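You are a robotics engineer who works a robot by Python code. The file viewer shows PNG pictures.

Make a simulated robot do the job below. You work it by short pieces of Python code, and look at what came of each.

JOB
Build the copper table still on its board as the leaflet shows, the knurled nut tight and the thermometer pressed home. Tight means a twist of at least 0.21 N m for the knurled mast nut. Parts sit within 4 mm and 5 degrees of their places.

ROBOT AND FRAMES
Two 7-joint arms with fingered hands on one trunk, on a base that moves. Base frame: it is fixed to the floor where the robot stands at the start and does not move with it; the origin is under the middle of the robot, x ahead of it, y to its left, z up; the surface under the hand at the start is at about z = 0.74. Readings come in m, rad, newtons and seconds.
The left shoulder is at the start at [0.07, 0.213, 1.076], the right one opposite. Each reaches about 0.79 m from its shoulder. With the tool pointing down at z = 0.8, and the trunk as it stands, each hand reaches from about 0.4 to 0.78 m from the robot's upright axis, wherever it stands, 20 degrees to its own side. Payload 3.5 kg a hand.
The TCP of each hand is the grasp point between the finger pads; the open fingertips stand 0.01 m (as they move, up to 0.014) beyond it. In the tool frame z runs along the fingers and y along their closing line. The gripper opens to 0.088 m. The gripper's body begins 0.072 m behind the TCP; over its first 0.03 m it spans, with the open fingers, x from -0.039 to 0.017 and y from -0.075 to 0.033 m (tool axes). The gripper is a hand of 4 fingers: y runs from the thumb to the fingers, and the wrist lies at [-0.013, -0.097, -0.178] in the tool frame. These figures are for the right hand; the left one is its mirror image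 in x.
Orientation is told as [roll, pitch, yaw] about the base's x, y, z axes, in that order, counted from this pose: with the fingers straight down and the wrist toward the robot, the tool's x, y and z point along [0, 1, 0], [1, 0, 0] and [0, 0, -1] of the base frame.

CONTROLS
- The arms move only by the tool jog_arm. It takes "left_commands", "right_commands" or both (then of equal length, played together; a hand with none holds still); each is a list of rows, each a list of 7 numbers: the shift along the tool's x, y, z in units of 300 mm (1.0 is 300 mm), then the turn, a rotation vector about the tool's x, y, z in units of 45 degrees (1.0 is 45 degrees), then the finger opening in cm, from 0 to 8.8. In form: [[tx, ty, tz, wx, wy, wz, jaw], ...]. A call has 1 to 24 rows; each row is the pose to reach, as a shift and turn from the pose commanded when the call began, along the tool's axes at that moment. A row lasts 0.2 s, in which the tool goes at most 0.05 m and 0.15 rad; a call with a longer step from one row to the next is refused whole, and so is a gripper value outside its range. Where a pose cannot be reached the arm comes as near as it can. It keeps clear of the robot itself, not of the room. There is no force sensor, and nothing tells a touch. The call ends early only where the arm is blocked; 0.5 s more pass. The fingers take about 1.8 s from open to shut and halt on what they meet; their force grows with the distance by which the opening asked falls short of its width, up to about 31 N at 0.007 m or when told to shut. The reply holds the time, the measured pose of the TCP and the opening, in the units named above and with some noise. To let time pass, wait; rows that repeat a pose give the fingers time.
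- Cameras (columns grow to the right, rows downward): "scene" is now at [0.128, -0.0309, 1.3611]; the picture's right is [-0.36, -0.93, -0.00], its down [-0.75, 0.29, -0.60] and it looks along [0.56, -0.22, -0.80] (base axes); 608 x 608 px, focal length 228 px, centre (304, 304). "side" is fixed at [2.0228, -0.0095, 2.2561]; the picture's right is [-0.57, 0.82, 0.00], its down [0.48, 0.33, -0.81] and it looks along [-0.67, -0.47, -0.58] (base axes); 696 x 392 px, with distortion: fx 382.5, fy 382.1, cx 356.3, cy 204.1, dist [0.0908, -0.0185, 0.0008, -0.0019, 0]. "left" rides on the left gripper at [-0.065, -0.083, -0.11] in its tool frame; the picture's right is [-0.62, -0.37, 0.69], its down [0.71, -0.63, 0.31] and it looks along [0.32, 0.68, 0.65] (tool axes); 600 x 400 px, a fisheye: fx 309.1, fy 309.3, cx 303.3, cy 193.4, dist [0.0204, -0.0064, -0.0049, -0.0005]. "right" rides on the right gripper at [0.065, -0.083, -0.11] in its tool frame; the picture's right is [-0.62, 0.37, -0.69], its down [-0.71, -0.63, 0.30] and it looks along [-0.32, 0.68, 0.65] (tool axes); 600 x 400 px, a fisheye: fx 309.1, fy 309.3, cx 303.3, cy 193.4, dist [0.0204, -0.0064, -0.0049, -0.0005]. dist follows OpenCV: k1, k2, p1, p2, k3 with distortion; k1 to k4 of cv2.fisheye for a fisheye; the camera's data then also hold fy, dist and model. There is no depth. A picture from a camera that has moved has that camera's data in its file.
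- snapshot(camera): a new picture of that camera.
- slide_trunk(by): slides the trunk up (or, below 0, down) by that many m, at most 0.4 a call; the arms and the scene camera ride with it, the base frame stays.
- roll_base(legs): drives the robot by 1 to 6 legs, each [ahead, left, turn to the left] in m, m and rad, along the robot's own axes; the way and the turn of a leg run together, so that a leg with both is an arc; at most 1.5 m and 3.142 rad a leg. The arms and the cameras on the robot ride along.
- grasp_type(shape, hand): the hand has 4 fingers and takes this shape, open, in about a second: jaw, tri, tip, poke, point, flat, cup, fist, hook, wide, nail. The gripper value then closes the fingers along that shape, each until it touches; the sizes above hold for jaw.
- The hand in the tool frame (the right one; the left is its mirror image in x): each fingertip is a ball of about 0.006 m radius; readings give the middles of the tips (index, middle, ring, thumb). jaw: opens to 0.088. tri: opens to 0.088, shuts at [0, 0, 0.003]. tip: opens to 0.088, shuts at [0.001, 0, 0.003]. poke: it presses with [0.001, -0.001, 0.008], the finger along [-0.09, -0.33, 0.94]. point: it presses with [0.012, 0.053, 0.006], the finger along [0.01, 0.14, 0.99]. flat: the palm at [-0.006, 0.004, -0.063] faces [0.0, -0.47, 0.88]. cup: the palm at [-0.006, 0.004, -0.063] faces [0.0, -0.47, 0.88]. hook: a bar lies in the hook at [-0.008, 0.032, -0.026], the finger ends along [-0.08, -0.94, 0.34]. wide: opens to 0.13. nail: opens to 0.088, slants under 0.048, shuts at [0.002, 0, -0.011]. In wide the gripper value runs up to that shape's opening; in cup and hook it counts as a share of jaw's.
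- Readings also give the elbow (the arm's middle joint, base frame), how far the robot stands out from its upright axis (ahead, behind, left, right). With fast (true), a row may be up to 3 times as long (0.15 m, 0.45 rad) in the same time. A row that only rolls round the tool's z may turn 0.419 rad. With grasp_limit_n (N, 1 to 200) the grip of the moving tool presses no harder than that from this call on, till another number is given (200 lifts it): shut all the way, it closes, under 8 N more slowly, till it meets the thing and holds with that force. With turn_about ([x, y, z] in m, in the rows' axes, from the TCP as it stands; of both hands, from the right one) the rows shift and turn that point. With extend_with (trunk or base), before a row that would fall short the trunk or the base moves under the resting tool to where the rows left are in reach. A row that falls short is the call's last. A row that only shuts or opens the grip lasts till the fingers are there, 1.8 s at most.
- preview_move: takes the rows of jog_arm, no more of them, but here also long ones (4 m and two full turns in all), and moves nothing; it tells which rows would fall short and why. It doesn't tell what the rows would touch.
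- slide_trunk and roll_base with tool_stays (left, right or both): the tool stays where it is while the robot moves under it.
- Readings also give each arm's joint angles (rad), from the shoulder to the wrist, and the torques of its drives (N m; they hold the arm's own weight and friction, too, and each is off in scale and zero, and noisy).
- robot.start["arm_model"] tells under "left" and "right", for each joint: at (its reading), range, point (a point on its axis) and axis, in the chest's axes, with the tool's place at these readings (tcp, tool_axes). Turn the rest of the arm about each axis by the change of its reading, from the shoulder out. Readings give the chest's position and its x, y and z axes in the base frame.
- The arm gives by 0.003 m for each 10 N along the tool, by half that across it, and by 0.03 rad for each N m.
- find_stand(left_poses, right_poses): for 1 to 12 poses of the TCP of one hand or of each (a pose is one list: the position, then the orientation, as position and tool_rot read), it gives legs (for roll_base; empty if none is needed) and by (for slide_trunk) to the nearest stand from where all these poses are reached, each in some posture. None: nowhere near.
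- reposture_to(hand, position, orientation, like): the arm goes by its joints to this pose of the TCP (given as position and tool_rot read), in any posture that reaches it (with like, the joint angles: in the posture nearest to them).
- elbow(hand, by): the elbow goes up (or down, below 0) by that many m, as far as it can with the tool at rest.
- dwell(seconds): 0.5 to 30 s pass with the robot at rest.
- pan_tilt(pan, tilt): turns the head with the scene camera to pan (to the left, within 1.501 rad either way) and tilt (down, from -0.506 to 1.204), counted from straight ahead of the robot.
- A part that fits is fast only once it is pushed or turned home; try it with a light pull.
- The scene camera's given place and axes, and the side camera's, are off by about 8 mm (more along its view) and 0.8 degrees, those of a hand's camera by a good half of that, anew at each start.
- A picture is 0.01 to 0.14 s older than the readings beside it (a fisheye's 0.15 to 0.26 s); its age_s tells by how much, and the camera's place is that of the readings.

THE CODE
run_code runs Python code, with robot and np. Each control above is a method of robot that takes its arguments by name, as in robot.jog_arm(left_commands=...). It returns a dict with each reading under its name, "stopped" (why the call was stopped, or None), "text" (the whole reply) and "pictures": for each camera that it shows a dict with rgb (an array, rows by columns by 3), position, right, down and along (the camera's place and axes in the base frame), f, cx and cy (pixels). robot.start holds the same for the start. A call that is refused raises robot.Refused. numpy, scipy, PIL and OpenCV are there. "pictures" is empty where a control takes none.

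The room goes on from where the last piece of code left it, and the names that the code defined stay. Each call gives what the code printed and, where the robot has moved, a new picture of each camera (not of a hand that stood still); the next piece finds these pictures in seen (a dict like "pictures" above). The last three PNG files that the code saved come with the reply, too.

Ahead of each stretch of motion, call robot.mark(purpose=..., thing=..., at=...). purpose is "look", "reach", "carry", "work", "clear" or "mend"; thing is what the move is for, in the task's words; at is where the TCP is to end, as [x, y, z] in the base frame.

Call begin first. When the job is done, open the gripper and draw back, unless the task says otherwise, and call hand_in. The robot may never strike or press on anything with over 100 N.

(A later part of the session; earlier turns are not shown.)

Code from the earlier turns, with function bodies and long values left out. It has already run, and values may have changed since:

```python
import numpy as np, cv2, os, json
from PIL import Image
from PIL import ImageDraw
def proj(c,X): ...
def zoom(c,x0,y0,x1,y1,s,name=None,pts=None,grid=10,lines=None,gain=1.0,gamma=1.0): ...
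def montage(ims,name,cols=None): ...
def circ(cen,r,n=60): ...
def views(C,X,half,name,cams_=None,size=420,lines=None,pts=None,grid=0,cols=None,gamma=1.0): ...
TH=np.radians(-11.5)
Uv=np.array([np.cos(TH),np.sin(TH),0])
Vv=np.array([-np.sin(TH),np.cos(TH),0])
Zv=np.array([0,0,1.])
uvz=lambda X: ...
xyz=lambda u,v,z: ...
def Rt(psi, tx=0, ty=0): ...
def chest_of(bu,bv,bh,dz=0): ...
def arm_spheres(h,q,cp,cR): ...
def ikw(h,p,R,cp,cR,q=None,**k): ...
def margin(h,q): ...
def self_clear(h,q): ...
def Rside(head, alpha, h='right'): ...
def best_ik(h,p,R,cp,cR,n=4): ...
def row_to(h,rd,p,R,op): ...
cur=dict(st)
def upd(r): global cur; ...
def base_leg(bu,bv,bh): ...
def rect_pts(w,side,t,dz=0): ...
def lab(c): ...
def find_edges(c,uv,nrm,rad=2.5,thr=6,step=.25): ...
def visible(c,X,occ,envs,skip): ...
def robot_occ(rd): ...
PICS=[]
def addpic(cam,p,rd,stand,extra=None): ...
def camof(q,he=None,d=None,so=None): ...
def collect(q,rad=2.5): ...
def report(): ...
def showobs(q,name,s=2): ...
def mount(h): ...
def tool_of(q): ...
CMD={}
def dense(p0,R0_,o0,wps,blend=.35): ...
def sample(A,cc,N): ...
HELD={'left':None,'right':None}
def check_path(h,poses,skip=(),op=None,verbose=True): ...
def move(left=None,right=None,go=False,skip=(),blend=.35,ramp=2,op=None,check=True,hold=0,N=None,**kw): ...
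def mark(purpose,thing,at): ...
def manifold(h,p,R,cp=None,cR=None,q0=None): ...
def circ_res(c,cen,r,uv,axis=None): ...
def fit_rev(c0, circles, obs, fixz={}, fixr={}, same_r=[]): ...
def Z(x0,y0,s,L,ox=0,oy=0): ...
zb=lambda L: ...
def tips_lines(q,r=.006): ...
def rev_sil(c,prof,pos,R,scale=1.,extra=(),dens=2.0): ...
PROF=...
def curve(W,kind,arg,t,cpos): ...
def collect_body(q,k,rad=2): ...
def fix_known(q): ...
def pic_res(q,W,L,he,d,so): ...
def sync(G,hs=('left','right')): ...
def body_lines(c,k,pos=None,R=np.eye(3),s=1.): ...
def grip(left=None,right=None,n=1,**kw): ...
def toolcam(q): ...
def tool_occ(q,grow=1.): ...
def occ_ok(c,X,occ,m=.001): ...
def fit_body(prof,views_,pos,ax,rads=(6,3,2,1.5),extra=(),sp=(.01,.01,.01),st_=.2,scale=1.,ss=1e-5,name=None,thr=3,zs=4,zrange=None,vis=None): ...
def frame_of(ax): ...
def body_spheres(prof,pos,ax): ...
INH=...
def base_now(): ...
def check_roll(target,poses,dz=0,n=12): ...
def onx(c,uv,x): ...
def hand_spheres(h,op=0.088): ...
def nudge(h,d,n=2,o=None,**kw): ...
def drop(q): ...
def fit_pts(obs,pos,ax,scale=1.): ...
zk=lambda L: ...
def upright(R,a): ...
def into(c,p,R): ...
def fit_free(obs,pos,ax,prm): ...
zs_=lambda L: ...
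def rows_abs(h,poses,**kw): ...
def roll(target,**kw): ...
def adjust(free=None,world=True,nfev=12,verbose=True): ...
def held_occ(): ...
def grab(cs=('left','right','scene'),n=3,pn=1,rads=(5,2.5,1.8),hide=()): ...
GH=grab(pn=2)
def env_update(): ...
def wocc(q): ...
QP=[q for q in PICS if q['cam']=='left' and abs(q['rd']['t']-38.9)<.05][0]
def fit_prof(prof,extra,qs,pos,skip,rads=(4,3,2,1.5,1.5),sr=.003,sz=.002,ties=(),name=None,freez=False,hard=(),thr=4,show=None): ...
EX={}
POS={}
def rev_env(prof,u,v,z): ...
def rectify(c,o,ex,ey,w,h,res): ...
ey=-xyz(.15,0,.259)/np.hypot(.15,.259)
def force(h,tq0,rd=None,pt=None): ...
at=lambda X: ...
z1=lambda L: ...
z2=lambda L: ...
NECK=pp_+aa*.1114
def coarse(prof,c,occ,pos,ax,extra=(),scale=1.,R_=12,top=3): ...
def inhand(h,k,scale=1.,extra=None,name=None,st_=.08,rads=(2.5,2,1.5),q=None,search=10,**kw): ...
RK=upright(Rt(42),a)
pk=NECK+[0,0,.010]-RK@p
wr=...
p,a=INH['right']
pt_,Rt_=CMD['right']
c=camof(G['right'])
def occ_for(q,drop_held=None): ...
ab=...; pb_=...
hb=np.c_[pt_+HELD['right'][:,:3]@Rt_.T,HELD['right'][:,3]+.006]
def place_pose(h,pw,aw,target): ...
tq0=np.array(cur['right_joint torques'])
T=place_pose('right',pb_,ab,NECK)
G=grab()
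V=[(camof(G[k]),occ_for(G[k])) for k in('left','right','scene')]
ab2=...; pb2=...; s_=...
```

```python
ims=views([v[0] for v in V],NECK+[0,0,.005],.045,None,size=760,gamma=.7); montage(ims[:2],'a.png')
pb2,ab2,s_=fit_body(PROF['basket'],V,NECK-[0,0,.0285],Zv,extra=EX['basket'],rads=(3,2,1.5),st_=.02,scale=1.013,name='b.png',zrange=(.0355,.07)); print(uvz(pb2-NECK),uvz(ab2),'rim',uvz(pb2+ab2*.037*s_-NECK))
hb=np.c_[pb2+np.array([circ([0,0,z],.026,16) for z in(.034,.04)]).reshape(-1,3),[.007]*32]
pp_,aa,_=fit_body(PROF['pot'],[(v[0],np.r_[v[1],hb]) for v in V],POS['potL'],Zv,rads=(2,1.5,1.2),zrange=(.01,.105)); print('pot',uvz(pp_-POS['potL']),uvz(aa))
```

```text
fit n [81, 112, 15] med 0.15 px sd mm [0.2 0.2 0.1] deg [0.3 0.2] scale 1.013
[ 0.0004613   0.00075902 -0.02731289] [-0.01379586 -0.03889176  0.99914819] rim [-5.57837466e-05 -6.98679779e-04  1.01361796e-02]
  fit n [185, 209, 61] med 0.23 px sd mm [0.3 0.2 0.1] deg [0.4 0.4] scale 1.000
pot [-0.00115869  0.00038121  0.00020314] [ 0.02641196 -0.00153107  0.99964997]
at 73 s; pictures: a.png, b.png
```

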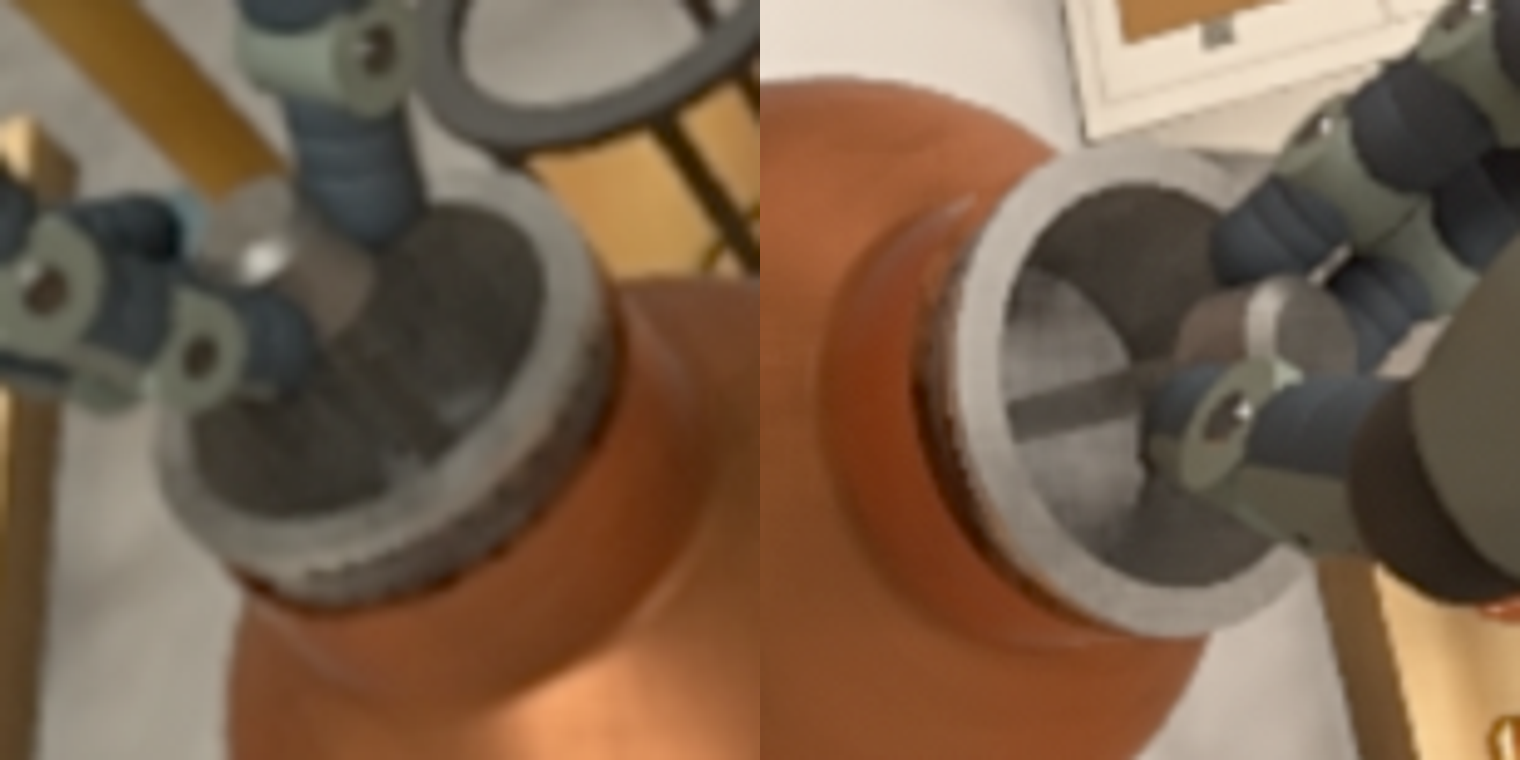

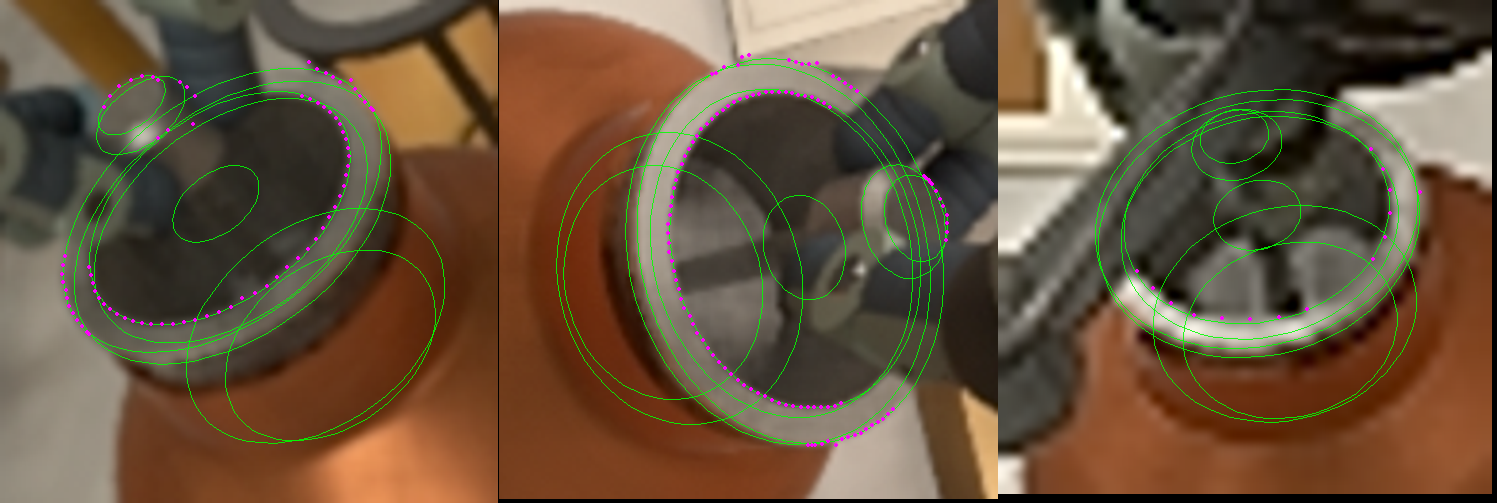

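```python
Q70={q['cam']:q for q in PICS if abs(q['rd']['t']-70.7)<.05}
c=camof(Q70['left']); u,v=proj(c,NECK+[0,0,.025])[0]
Ls=[proj(c,pb_+1.013*circ([0,0,z],r)@frame_of(ab).T) for r,z in((.0244,.006),(.0246,.02),(.0246,.034))]
i1=zoom(c,u-55,max(0,v-55),u+55,v+55,7,gamma=.7,grid=0); i2=zoom(c,u-55,max(0,v-55),u+55,v+55,7,gamma=.7,grid=0,lines=Ls+[proj(c,circ(NECK,.0257))]); montage([i1,i2],'a.png')
ims=[rectify(camof(q),xyz(.7744,.24,1.0056)+ey*.03,-Vv,ey,.18,.09,.00012) for q in(GH['left'],G['right'])]; montage(ims,'b.png',1)
```

```text
at 73 s; pictures: a.png, b.png
```

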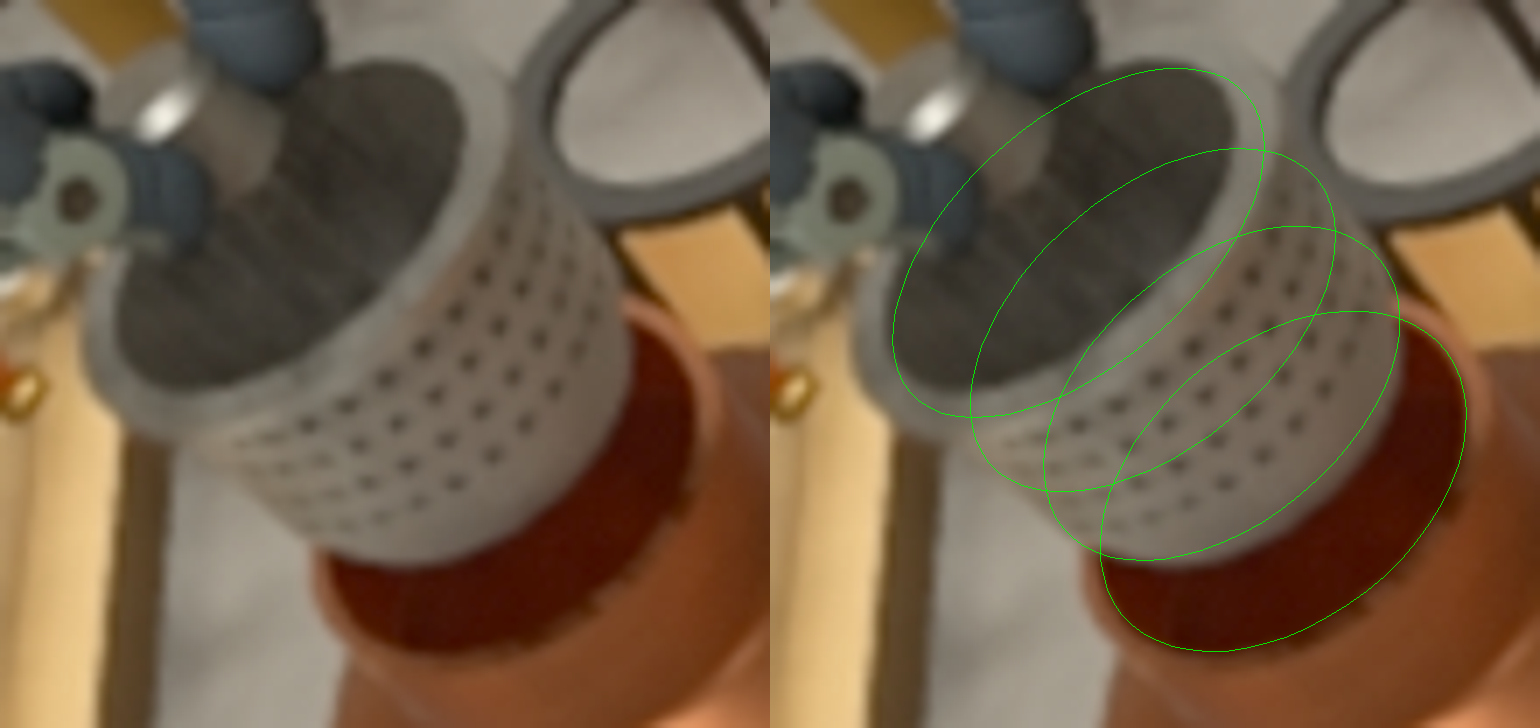

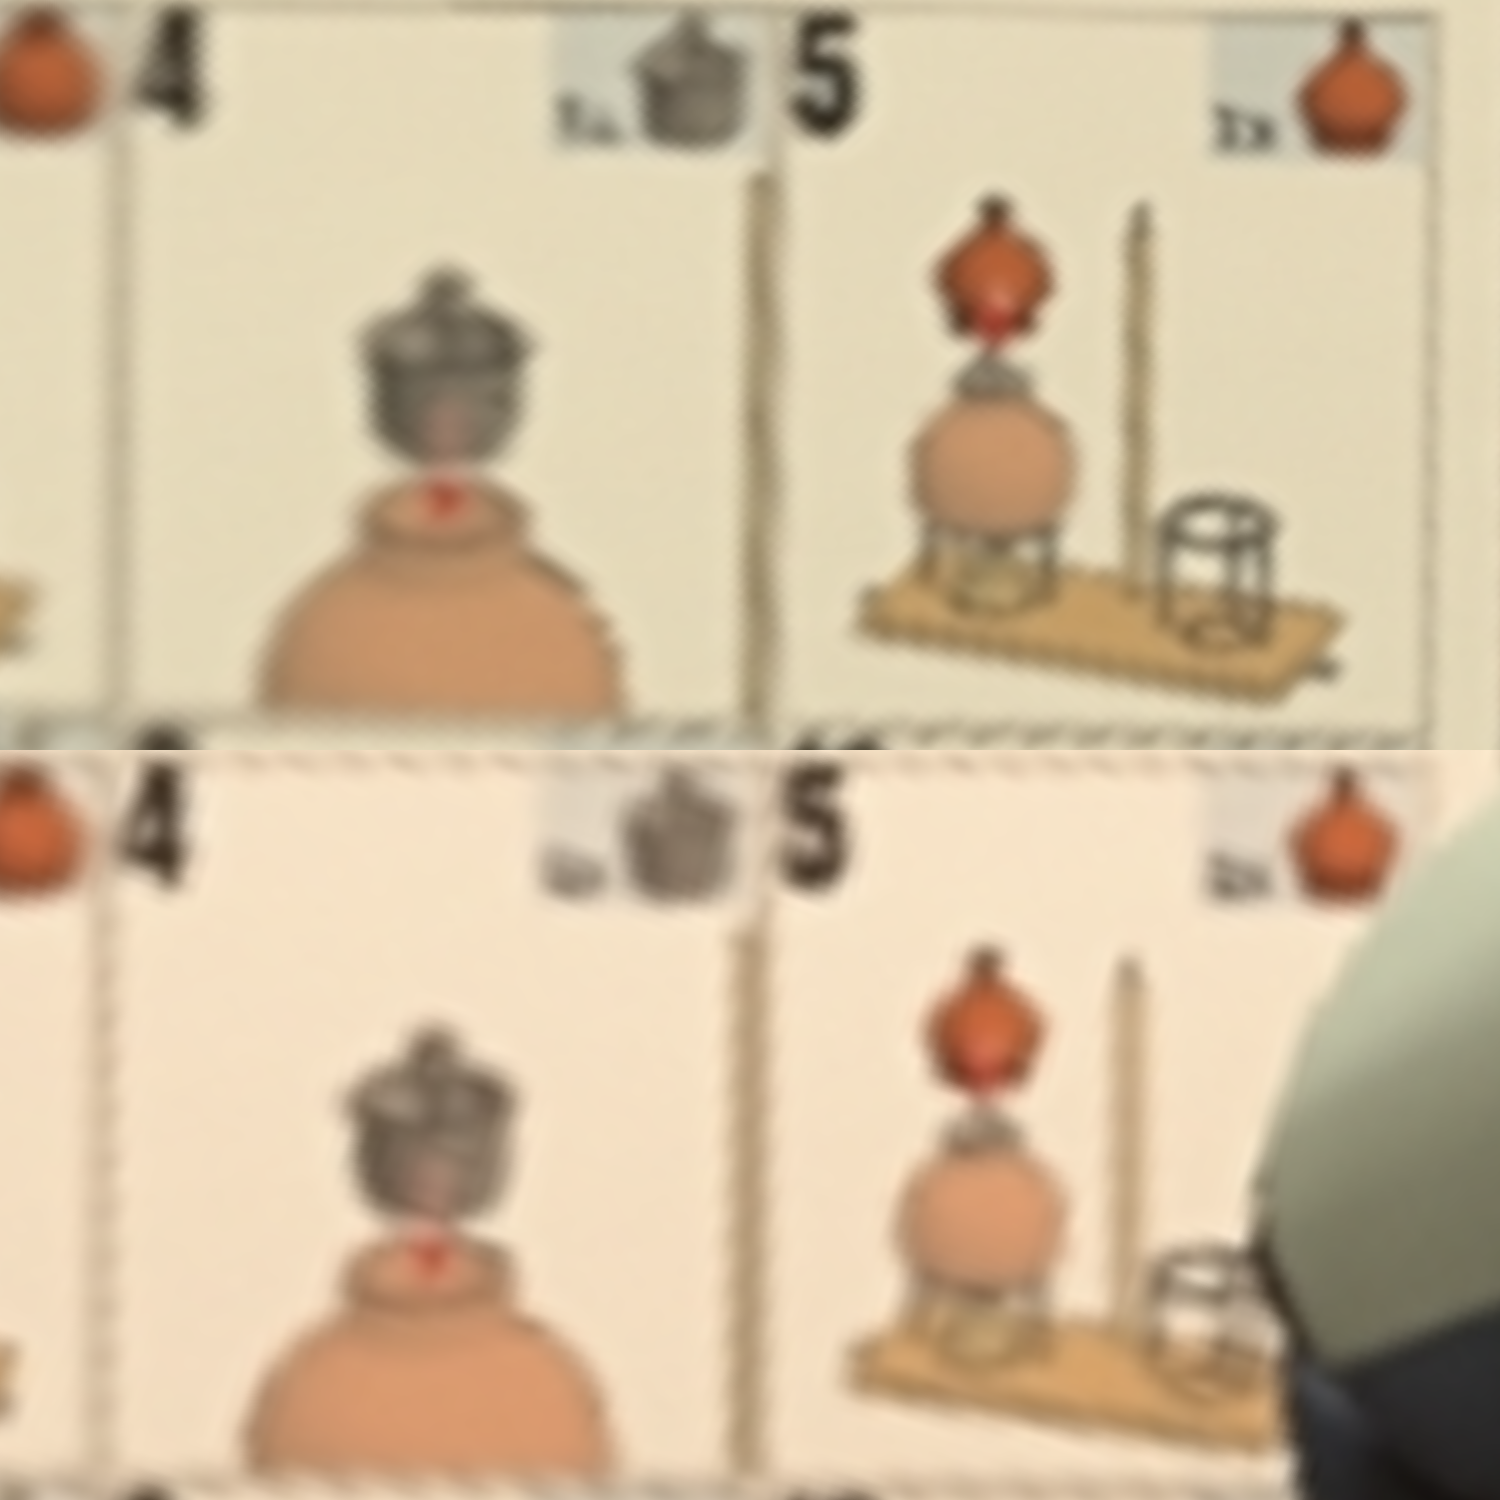

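```python
p0,R=CMD['right']
r=rows_abs('right',[(p0+xyz(.0004,.001,.0005),R,0),(p0+xyz(.0008,.002,.001),R,0),(p0+xyz(.0008,.002,.001),R,0)]); print(force('right',tq0))
mark('clear','basket',p0+[0,0,.05])
r=grip(right=.03); print(force('right',tq0)); HELD['right']=None
G=grab(); V=[(camof(G[k]),occ_for(G[k])) for k in('left','right','scene')]
pb2=coarse(PROF['basket'][2:],V[0][0],V[0][1],NECK-[0,0,.031],Zv,EX['basket'],1.013,6)
ims=views([v[0] for v in V],NECK+[0,0,.005],.045,None,size=760,gamma=.7); montage(ims[:2],'a.png')
```

```text
right at [ 0.4564 -0.0323  0.9616] read-cmd [ 1.2 -2.3  2.3] [ 5. -7. -2.] w 0.01 tq [9.78, 4.37, 2.76, -4.03, -0.38, 0.42, 0.14] t 73.5
[-1.8 -3.3  6. ]
right w 0.0309 [[0.0049, 0.0217, 0.0022], [-0.0103, 0.0205, 0.0036], [-0.023, 0.0209, 0.0], [-0.0002, -0.0225, 0.0021]] [ 1.2 -0.1 -0.7] t 75.0
[]
[0.4 0.4 0.1]
[(102, 0.1), (59, 0.09), (169, 0.09)]
{'left': [0.3, 0.8, -0.7, -0.3, 1.1, 0.4], 'right': [0.4, 0.3, -0.4, 0.1, -0.6, -1.1], 'scene': [-0.2, -0.1, -0.1, 0.0, -0.4, -0.1]}
at 75 s; pictures: scene, right, side, a.png
```

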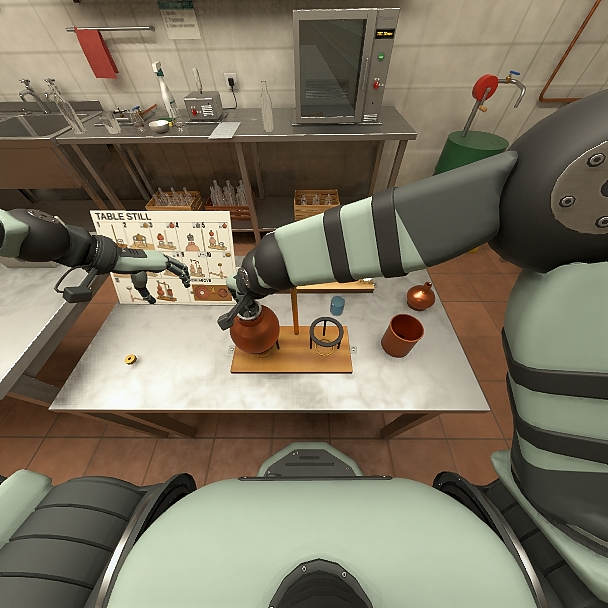

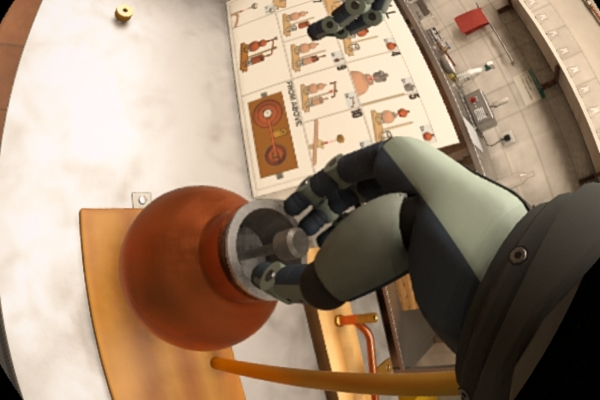

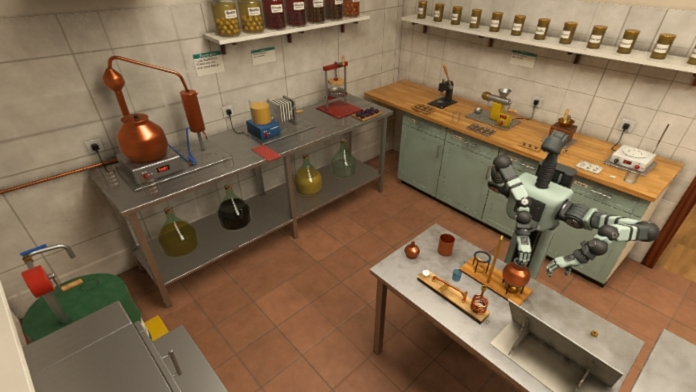

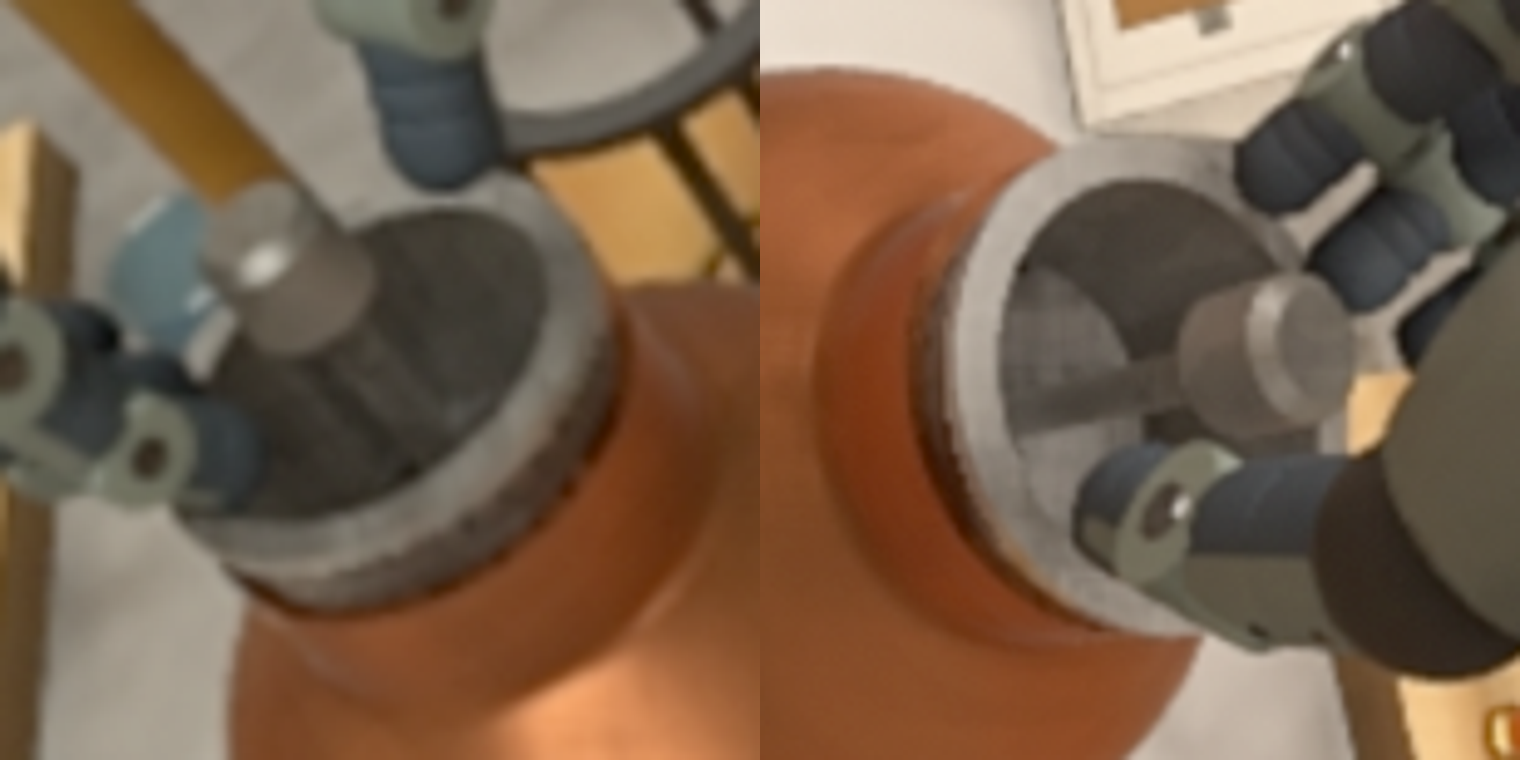

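```python
pb2,ab2,s_=fit_body(PROF['basket'],V,NECK-[0,0,.0275],Zv,extra=EX['basket']+[(.0077,.0478)],rads=(2,1.5,1.2),st_=.03,scale=1.013,name='b.png',zrange=(.0355,.07)); print(uvz(pb2-NECK),uvz(ab2),'rim',uvz(pb2+ab2*.037*s_-NECK))
def polar_strip(c,pos,ax,zs,rs,side):
    # picture unrolled at the silhouette: rows are heights, columns radii
    F=frame_of(ax); cl_=F.T@(c['position']-pos); a=np.arctan2(cl_[1],cl_[0])+side*np.arccos(.026/np.hypot(*cl_[:2]))
    X=pos+(rs[None,:,None]*np.array([np.cos(a),np.sin(a),0])+zs[:,None,None]*Zv)@F.T; uv=proj(c,X.reshape(-1,3)).reshape(len(zs),len(rs),2).astype(np.float32)
    im=Image.fromarray(((cv2.remap(c['rgb'],uv[...,0],uv[...,1],cv2.INTER_CUBIC)/255.)**.7*255).astype(np.uint8)); d=ImageDraw.Draw(im,'RGBA')
    for r in np.arange(.02,.0321,.002):
        x=np.interp(r,rs,np.arange(len(rs))); d.line([x,0,x,len(zs)],fill=(0,255,255,70)); d.text((x,0),'%d'%round(r*1000),fill=(0,255,255))
    for z in np.arange(-.03,.05,.01):
        y=np.interp(-z,-zs,np.arange(len(zs))); d.text((0,y),'%d'%round(z*1000),fill=(255,255,0))
    return im
rs=np.linspace(.016,.036,240); zs=np.linspace(.045,-.01,660)
ims=[polar_strip(camof(Q70[k]),pb_,ab,zs,rs,s) for k in('left','right') for s in(-1,1)]
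ims+=[polar_strip(camof(G['left']),pb2,ab2,zs,rs,s) for s in(-1,1)]
montage(ims,'a.png')
Q63={q['cam']:q for q in PICS if abs(q['rd']['t']-63.1)<.05}
c=camof(Q63['left']); ex=Uv; rectify(c,NECK-Uv*.04+Vv*.04,Uv,-Vv,.08,.08,.0001).save('c.png')
```

```text
fit n [101, 101, 21] med 0.26 px sd mm [0.2 0.2 0.1] deg [0.3 0.3] scale 1.013
[ 0.00091158  0.00036875 -0.02752611] [-0.02350004 -0.02727233  0.99935177] rim [ 3.07795072e-05 -6.53447276e-04  9.93059428e-03]
at 75 s; pictures: b.png, a.png, c.png
```

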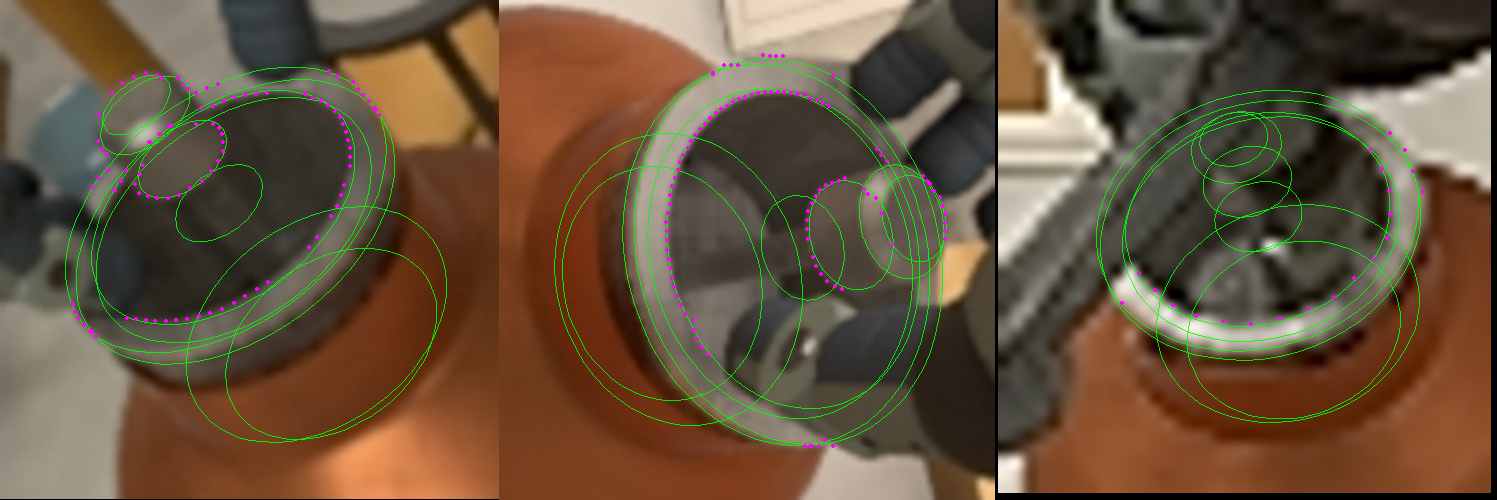

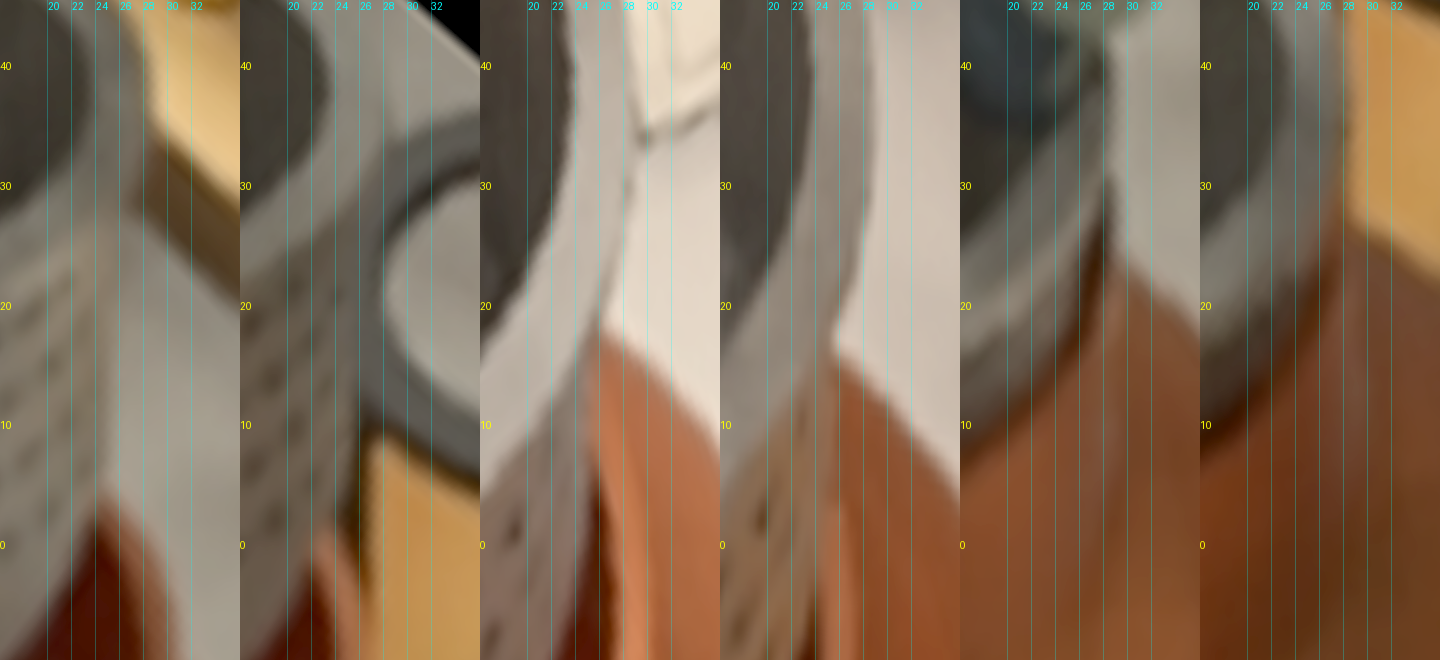

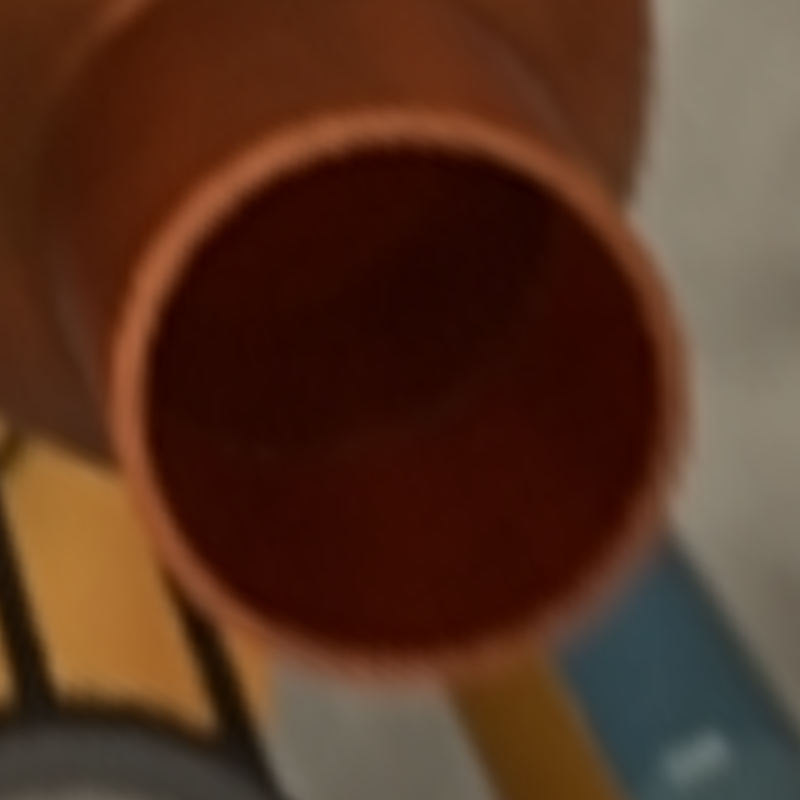

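```python
PROF['basket']=[(.021,0),(.0253,.007),(.0254,.0345),(.0288,.0345),(.0288,.0375),(.0078,.0375),(.0078,.0588),(.0059,.061)]; EX['basket']=[(.0237,.0375),(.0078,.0484)]
sync(G,['right']); R=Rt(45); tq0=np.array(cur['right_joint torques'])
at=lambda z:np.r_[NECK[:2],z]-R@np.array([-.002,0,0])
mark('mend','basket',at(.947))
r=move(right=[(at(.960),R,.04)],go=True,check=False,N=2,hold=1); print(r['right_fingertips'])
r=move(right=[(at(.951),R,.04)],go=True,check=False,N=4,hold=2); print(force('right',tq0),r['right_fingertips'])
def basket_now(z0,name='a.png'):
    G=grab(('left','right')); V=[(camof(G[k]),occ_for(G[k])) for k in G]; best=None
    pb2,ab2,s_=fit_body(PROF['basket'],V,NECK+[0,0,z0-.0375],Zv,extra=EX['basket'],rads=(3,2,1.5,1.2),st_=.03,name='b.png',zrange=(.036,.07)); print('axis',uvz(ab2),'rim',uvz(pb2+ab2*.0375-NECK),'tool',uvz(tool_of(G['right'])[0]))
    montage(views([v[0] for v in V],NECK+[0,0,.005],.045,None,size=760,gamma=.7),name); return G
G=basket_now(.007)
```

```text
sync right [-0.  -0.9  0.4] [ 5. -2.  0.]
right at [ 0.4598 -0.0321  0.96  ] read-cmd mm [ 0.9  0.4 -0.2] mrad [-1.  0. -3.] w 0.0401 t 76.0
NOTE ["right joints allow a turn about the tool's z of: [0.349, -1.92]"]
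[[0.0049, 0.0265, 0.003], [-0.0099, 0.0262, 0.003], [-0.0232, 0.0256, -0.0008], [-0.0005, -0.0268, 0.0015]]
right at [ 0.4598 -0.0321  0.951 ] read-cmd mm [ 2.7 -0.4  2.3] mrad [ 1. -0. -5.] w 0.0408 t 77.3
NOTE ["right joints allow a turn about the tool's z of: [0.349, -1.92]"]
[-0.9 -1.5  6.6] [[0.0049, 0.0265, 0.003], [-0.0099, 0.0262, 0.003], [-0.0232, 0.0256, -0.0008], [-0.0005, -0.0268, 0.0015]]
[(101, 0.13), (55, 0.1)]
{'left': [0.4, 0.9, -0.9, -0.1, 1.0, 0.7], 'right': [0.0, 0.4, -0.7, 0.6, -0.5, -0.8]}
  fit n [62, 100] med 0.23 px sd mm [0.2 0.2 0.1] deg [0.3 0.3] scale 1.000
axis [-0.04446498 -0.01548527  0.99889092] rim [-0.00022344 -0.00033236  0.00949801] tool [ 0.46042001 -0.03136284  0.95402033]
at 77 s; pictures: scene, right, side, b.png, a.png
```

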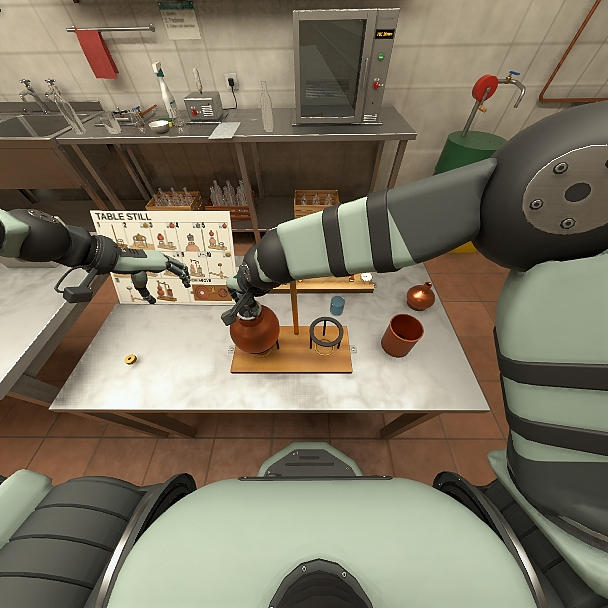

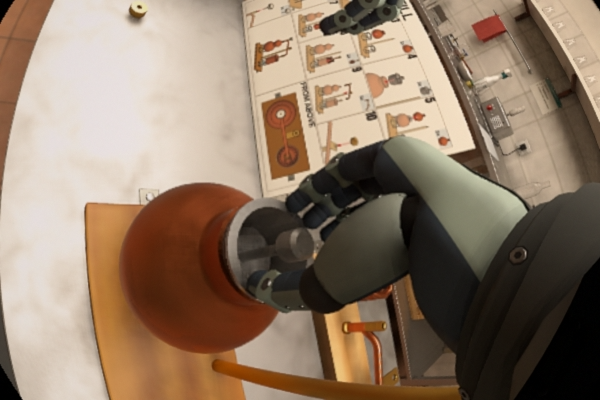

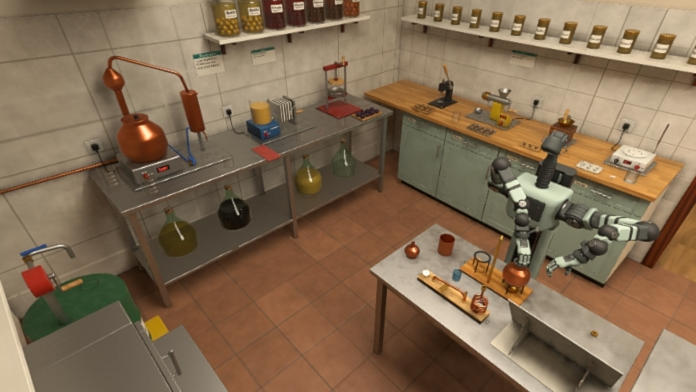

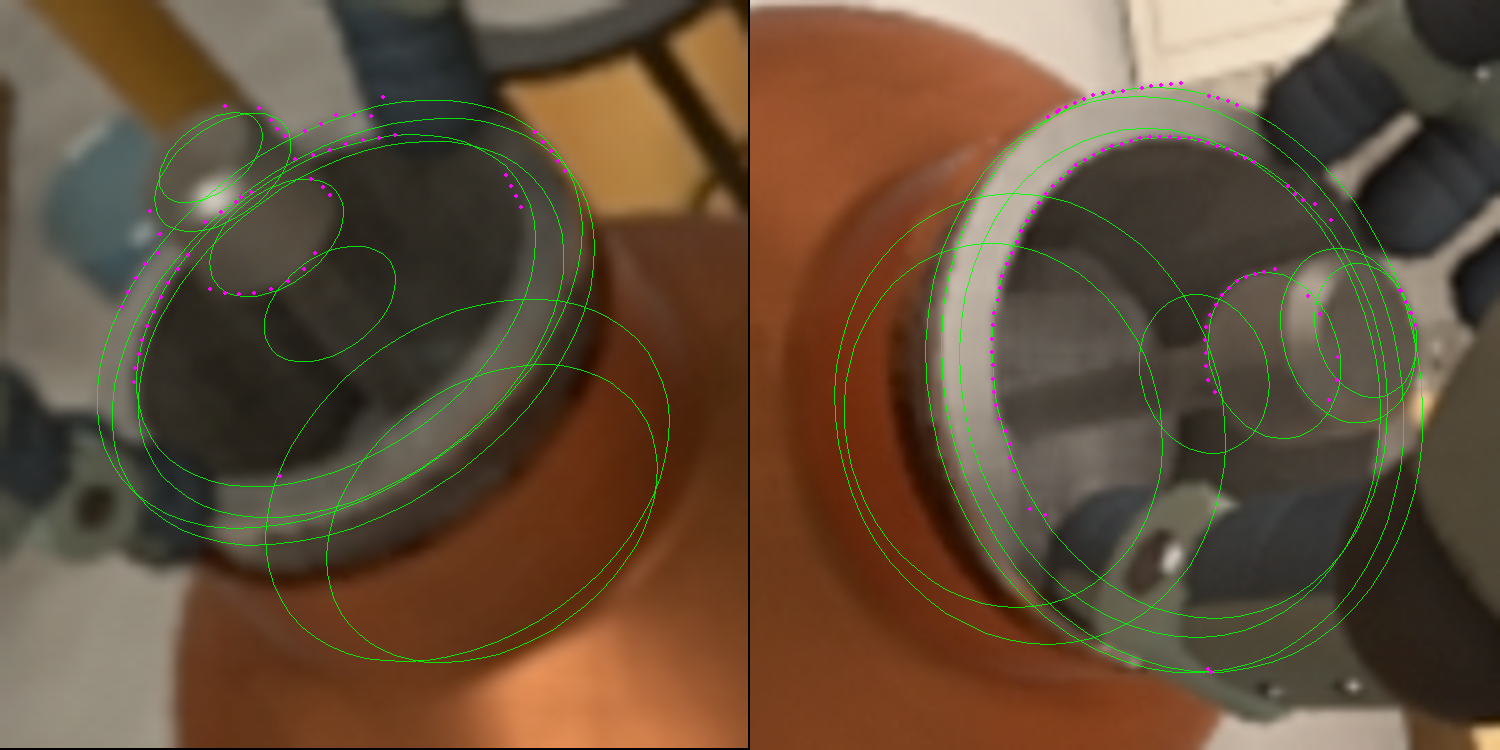

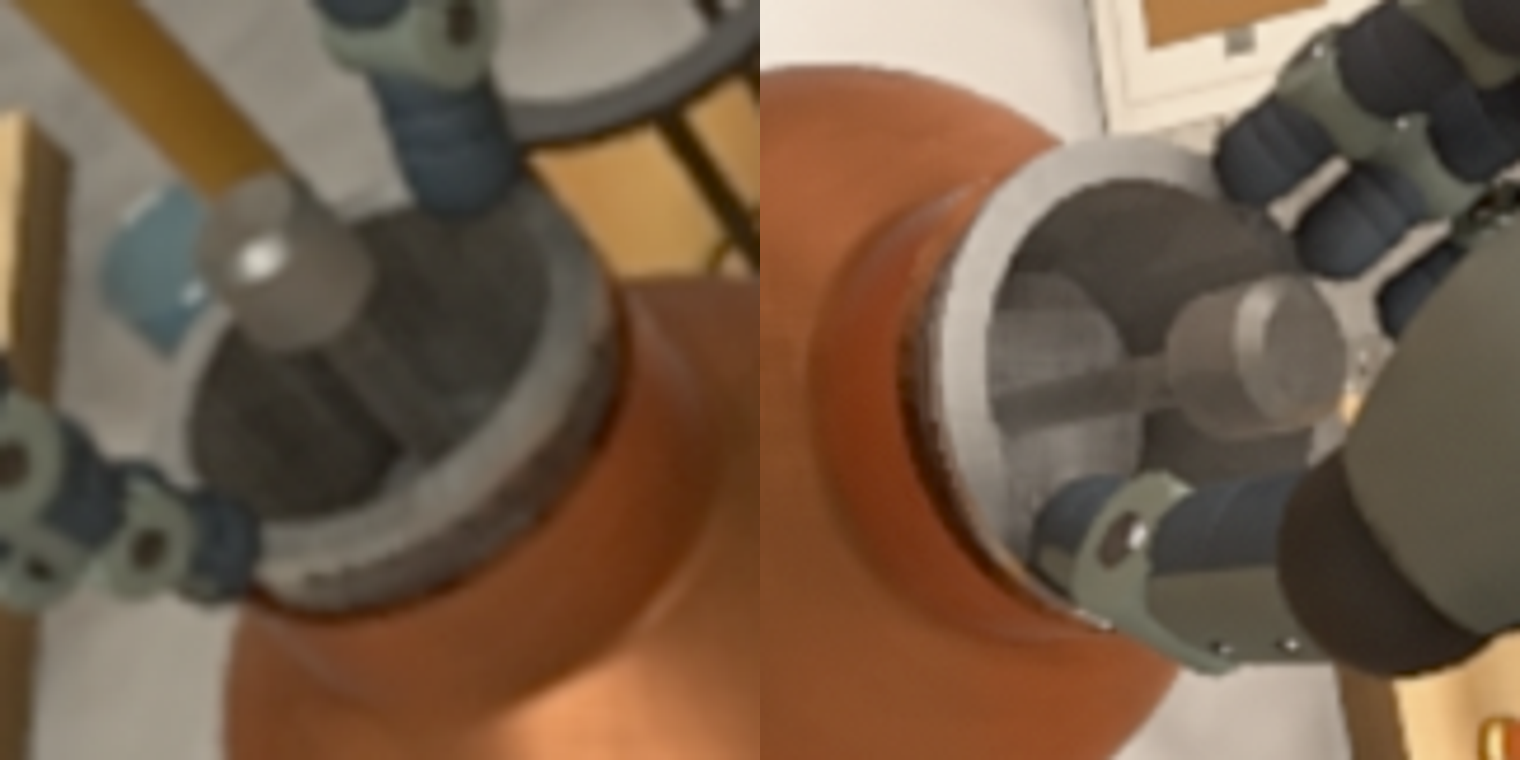

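```python
def unroll(c,cen,r,zs,az):
    X=cen+r*(np.cos(az+TH)[None,:,None]*np.array([1,0,0.])+np.sin(az+TH)[None,:,None]*np.array([0,1,0.]))+zs[:,None,None]*Zv; uv=proj(c,X.reshape(-1,3)).reshape(len(zs),len(az),2).astype(np.float32)
    im=Image.fromarray(((cv2.remap(c['rgb'],uv[...,0],uv[...,1],cv2.INTER_CUBIC)/255.)**.65*255).astype(np.uint8)); d=ImageDraw.Draw(im,'RGBA')
    for z in np.arange(-.02,.0201,.005):
        y=np.interp(-z,-zs,np.arange(len(zs))); d.line([0,y,len(az),y],fill=(0,255,255,60)); d.text((0,y),'%d'%round(z*1000),fill=(255,255,0))
    for a in range(-180,361,30):
        x=np.interp(np.radians(a),az,np.arange(len(az)),-9,-9); d.text((x,0),str(a),fill=(0,255,255))
    return im
Q75={q['cam']:q for q in PICS if abs(q['rd']['t']-75.0)<.05}
zs=np.linspace(.018,-.008,260); az=np.radians(np.linspace(20,280,1400))
montage([unroll(camof(Q75[k]),NECK,.0288,zs,az) for k in('left','right','scene')],'a.png',1)
# leaflet step 5, all views stacked
cands=[q for q in PICS if q['cam']!='side']; ims=[]
for q in [GH['left'],Q70['right'],Q75['right'],G['right'],QP,PICS[31],PICS[1]]:
    ims.append(rectify(camof(q),xyz(.7744,.135,1.0056)+ey*.04,-Vv,ey,.036,.07,.0001))
montage(ims[:4],'b.png')
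```

```text
at 77 s; pictures: a.png, b.png
```

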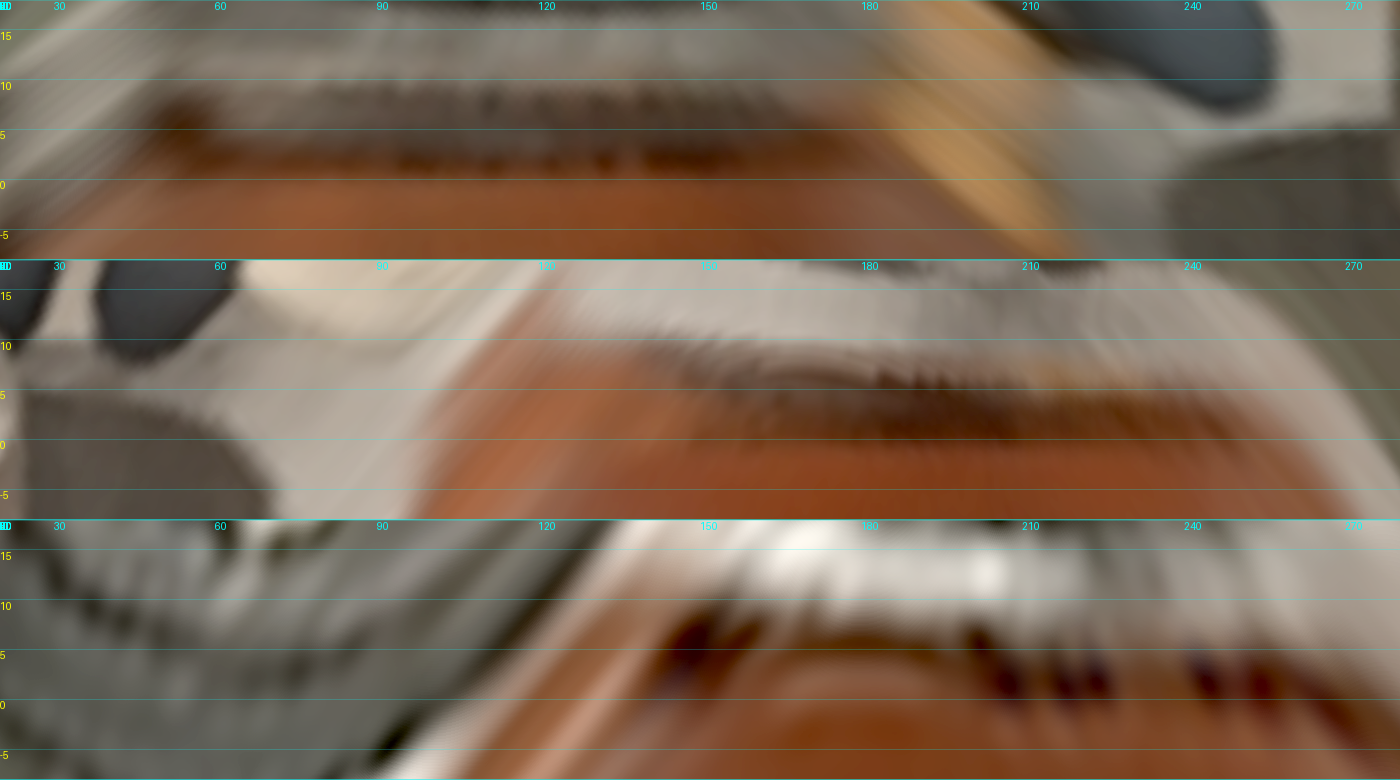

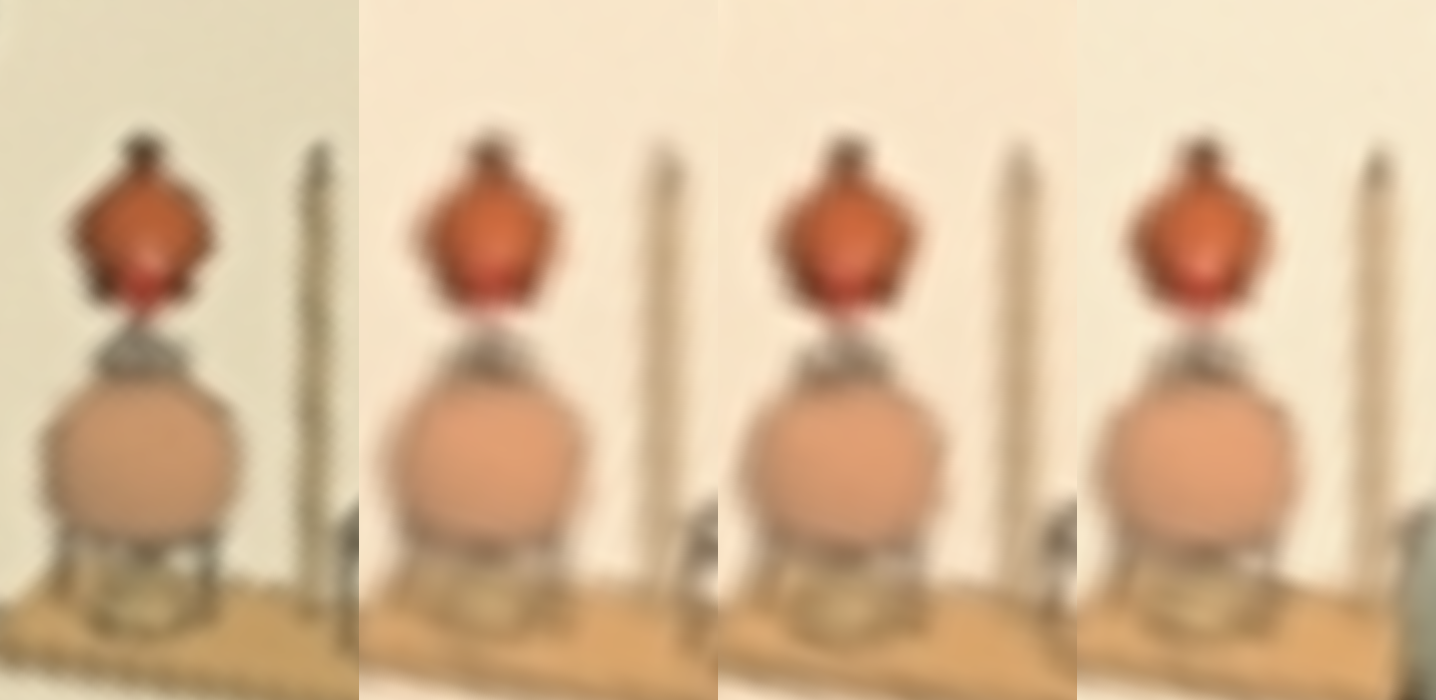

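```python
r=move(right=[(at(.9475),R,.04)],go=True,check=False,N=3,hold=2); print(force('right',tq0),r['right_fingertips'])
G=grab(('left','right'))
montage([unroll(camof(G[k]),NECK,.0288,zs,az) for k in('left','right')],'b.png',1)
montage(views([camof(G[k]) for k in G],NECK+[0,0,.005],.045,None,size=760,gamma=.7),'a.png')
```

```text
right at [ 0.4598 -0.0321  0.9475] read-cmd mm [3.2 0.7 4.3] mrad [-1.  2. -3.] w 0.0417 t 78.8
NOTE ["right joints allow a turn about the tool's z of: [0.349, -1.92]"]
[-0.9 -1.4 10.4] [[0.0044, 0.0274, 0.0043], [-0.0088, 0.0271, 0.0024], [-0.0232, 0.0256, -0.0008], [0.0007, -0.0279, 0.0033]]
[(98, 0.13), (55, 0.1)]
{'left': [0.3, 0.9, -0.8, -0.2, 1.1, 0.6], 'right': [-0.3, 0.1, -0.6, 0.5, -1.1, -1.2]}
at 79 s; pictures: scene, side, b.png, a.png
```

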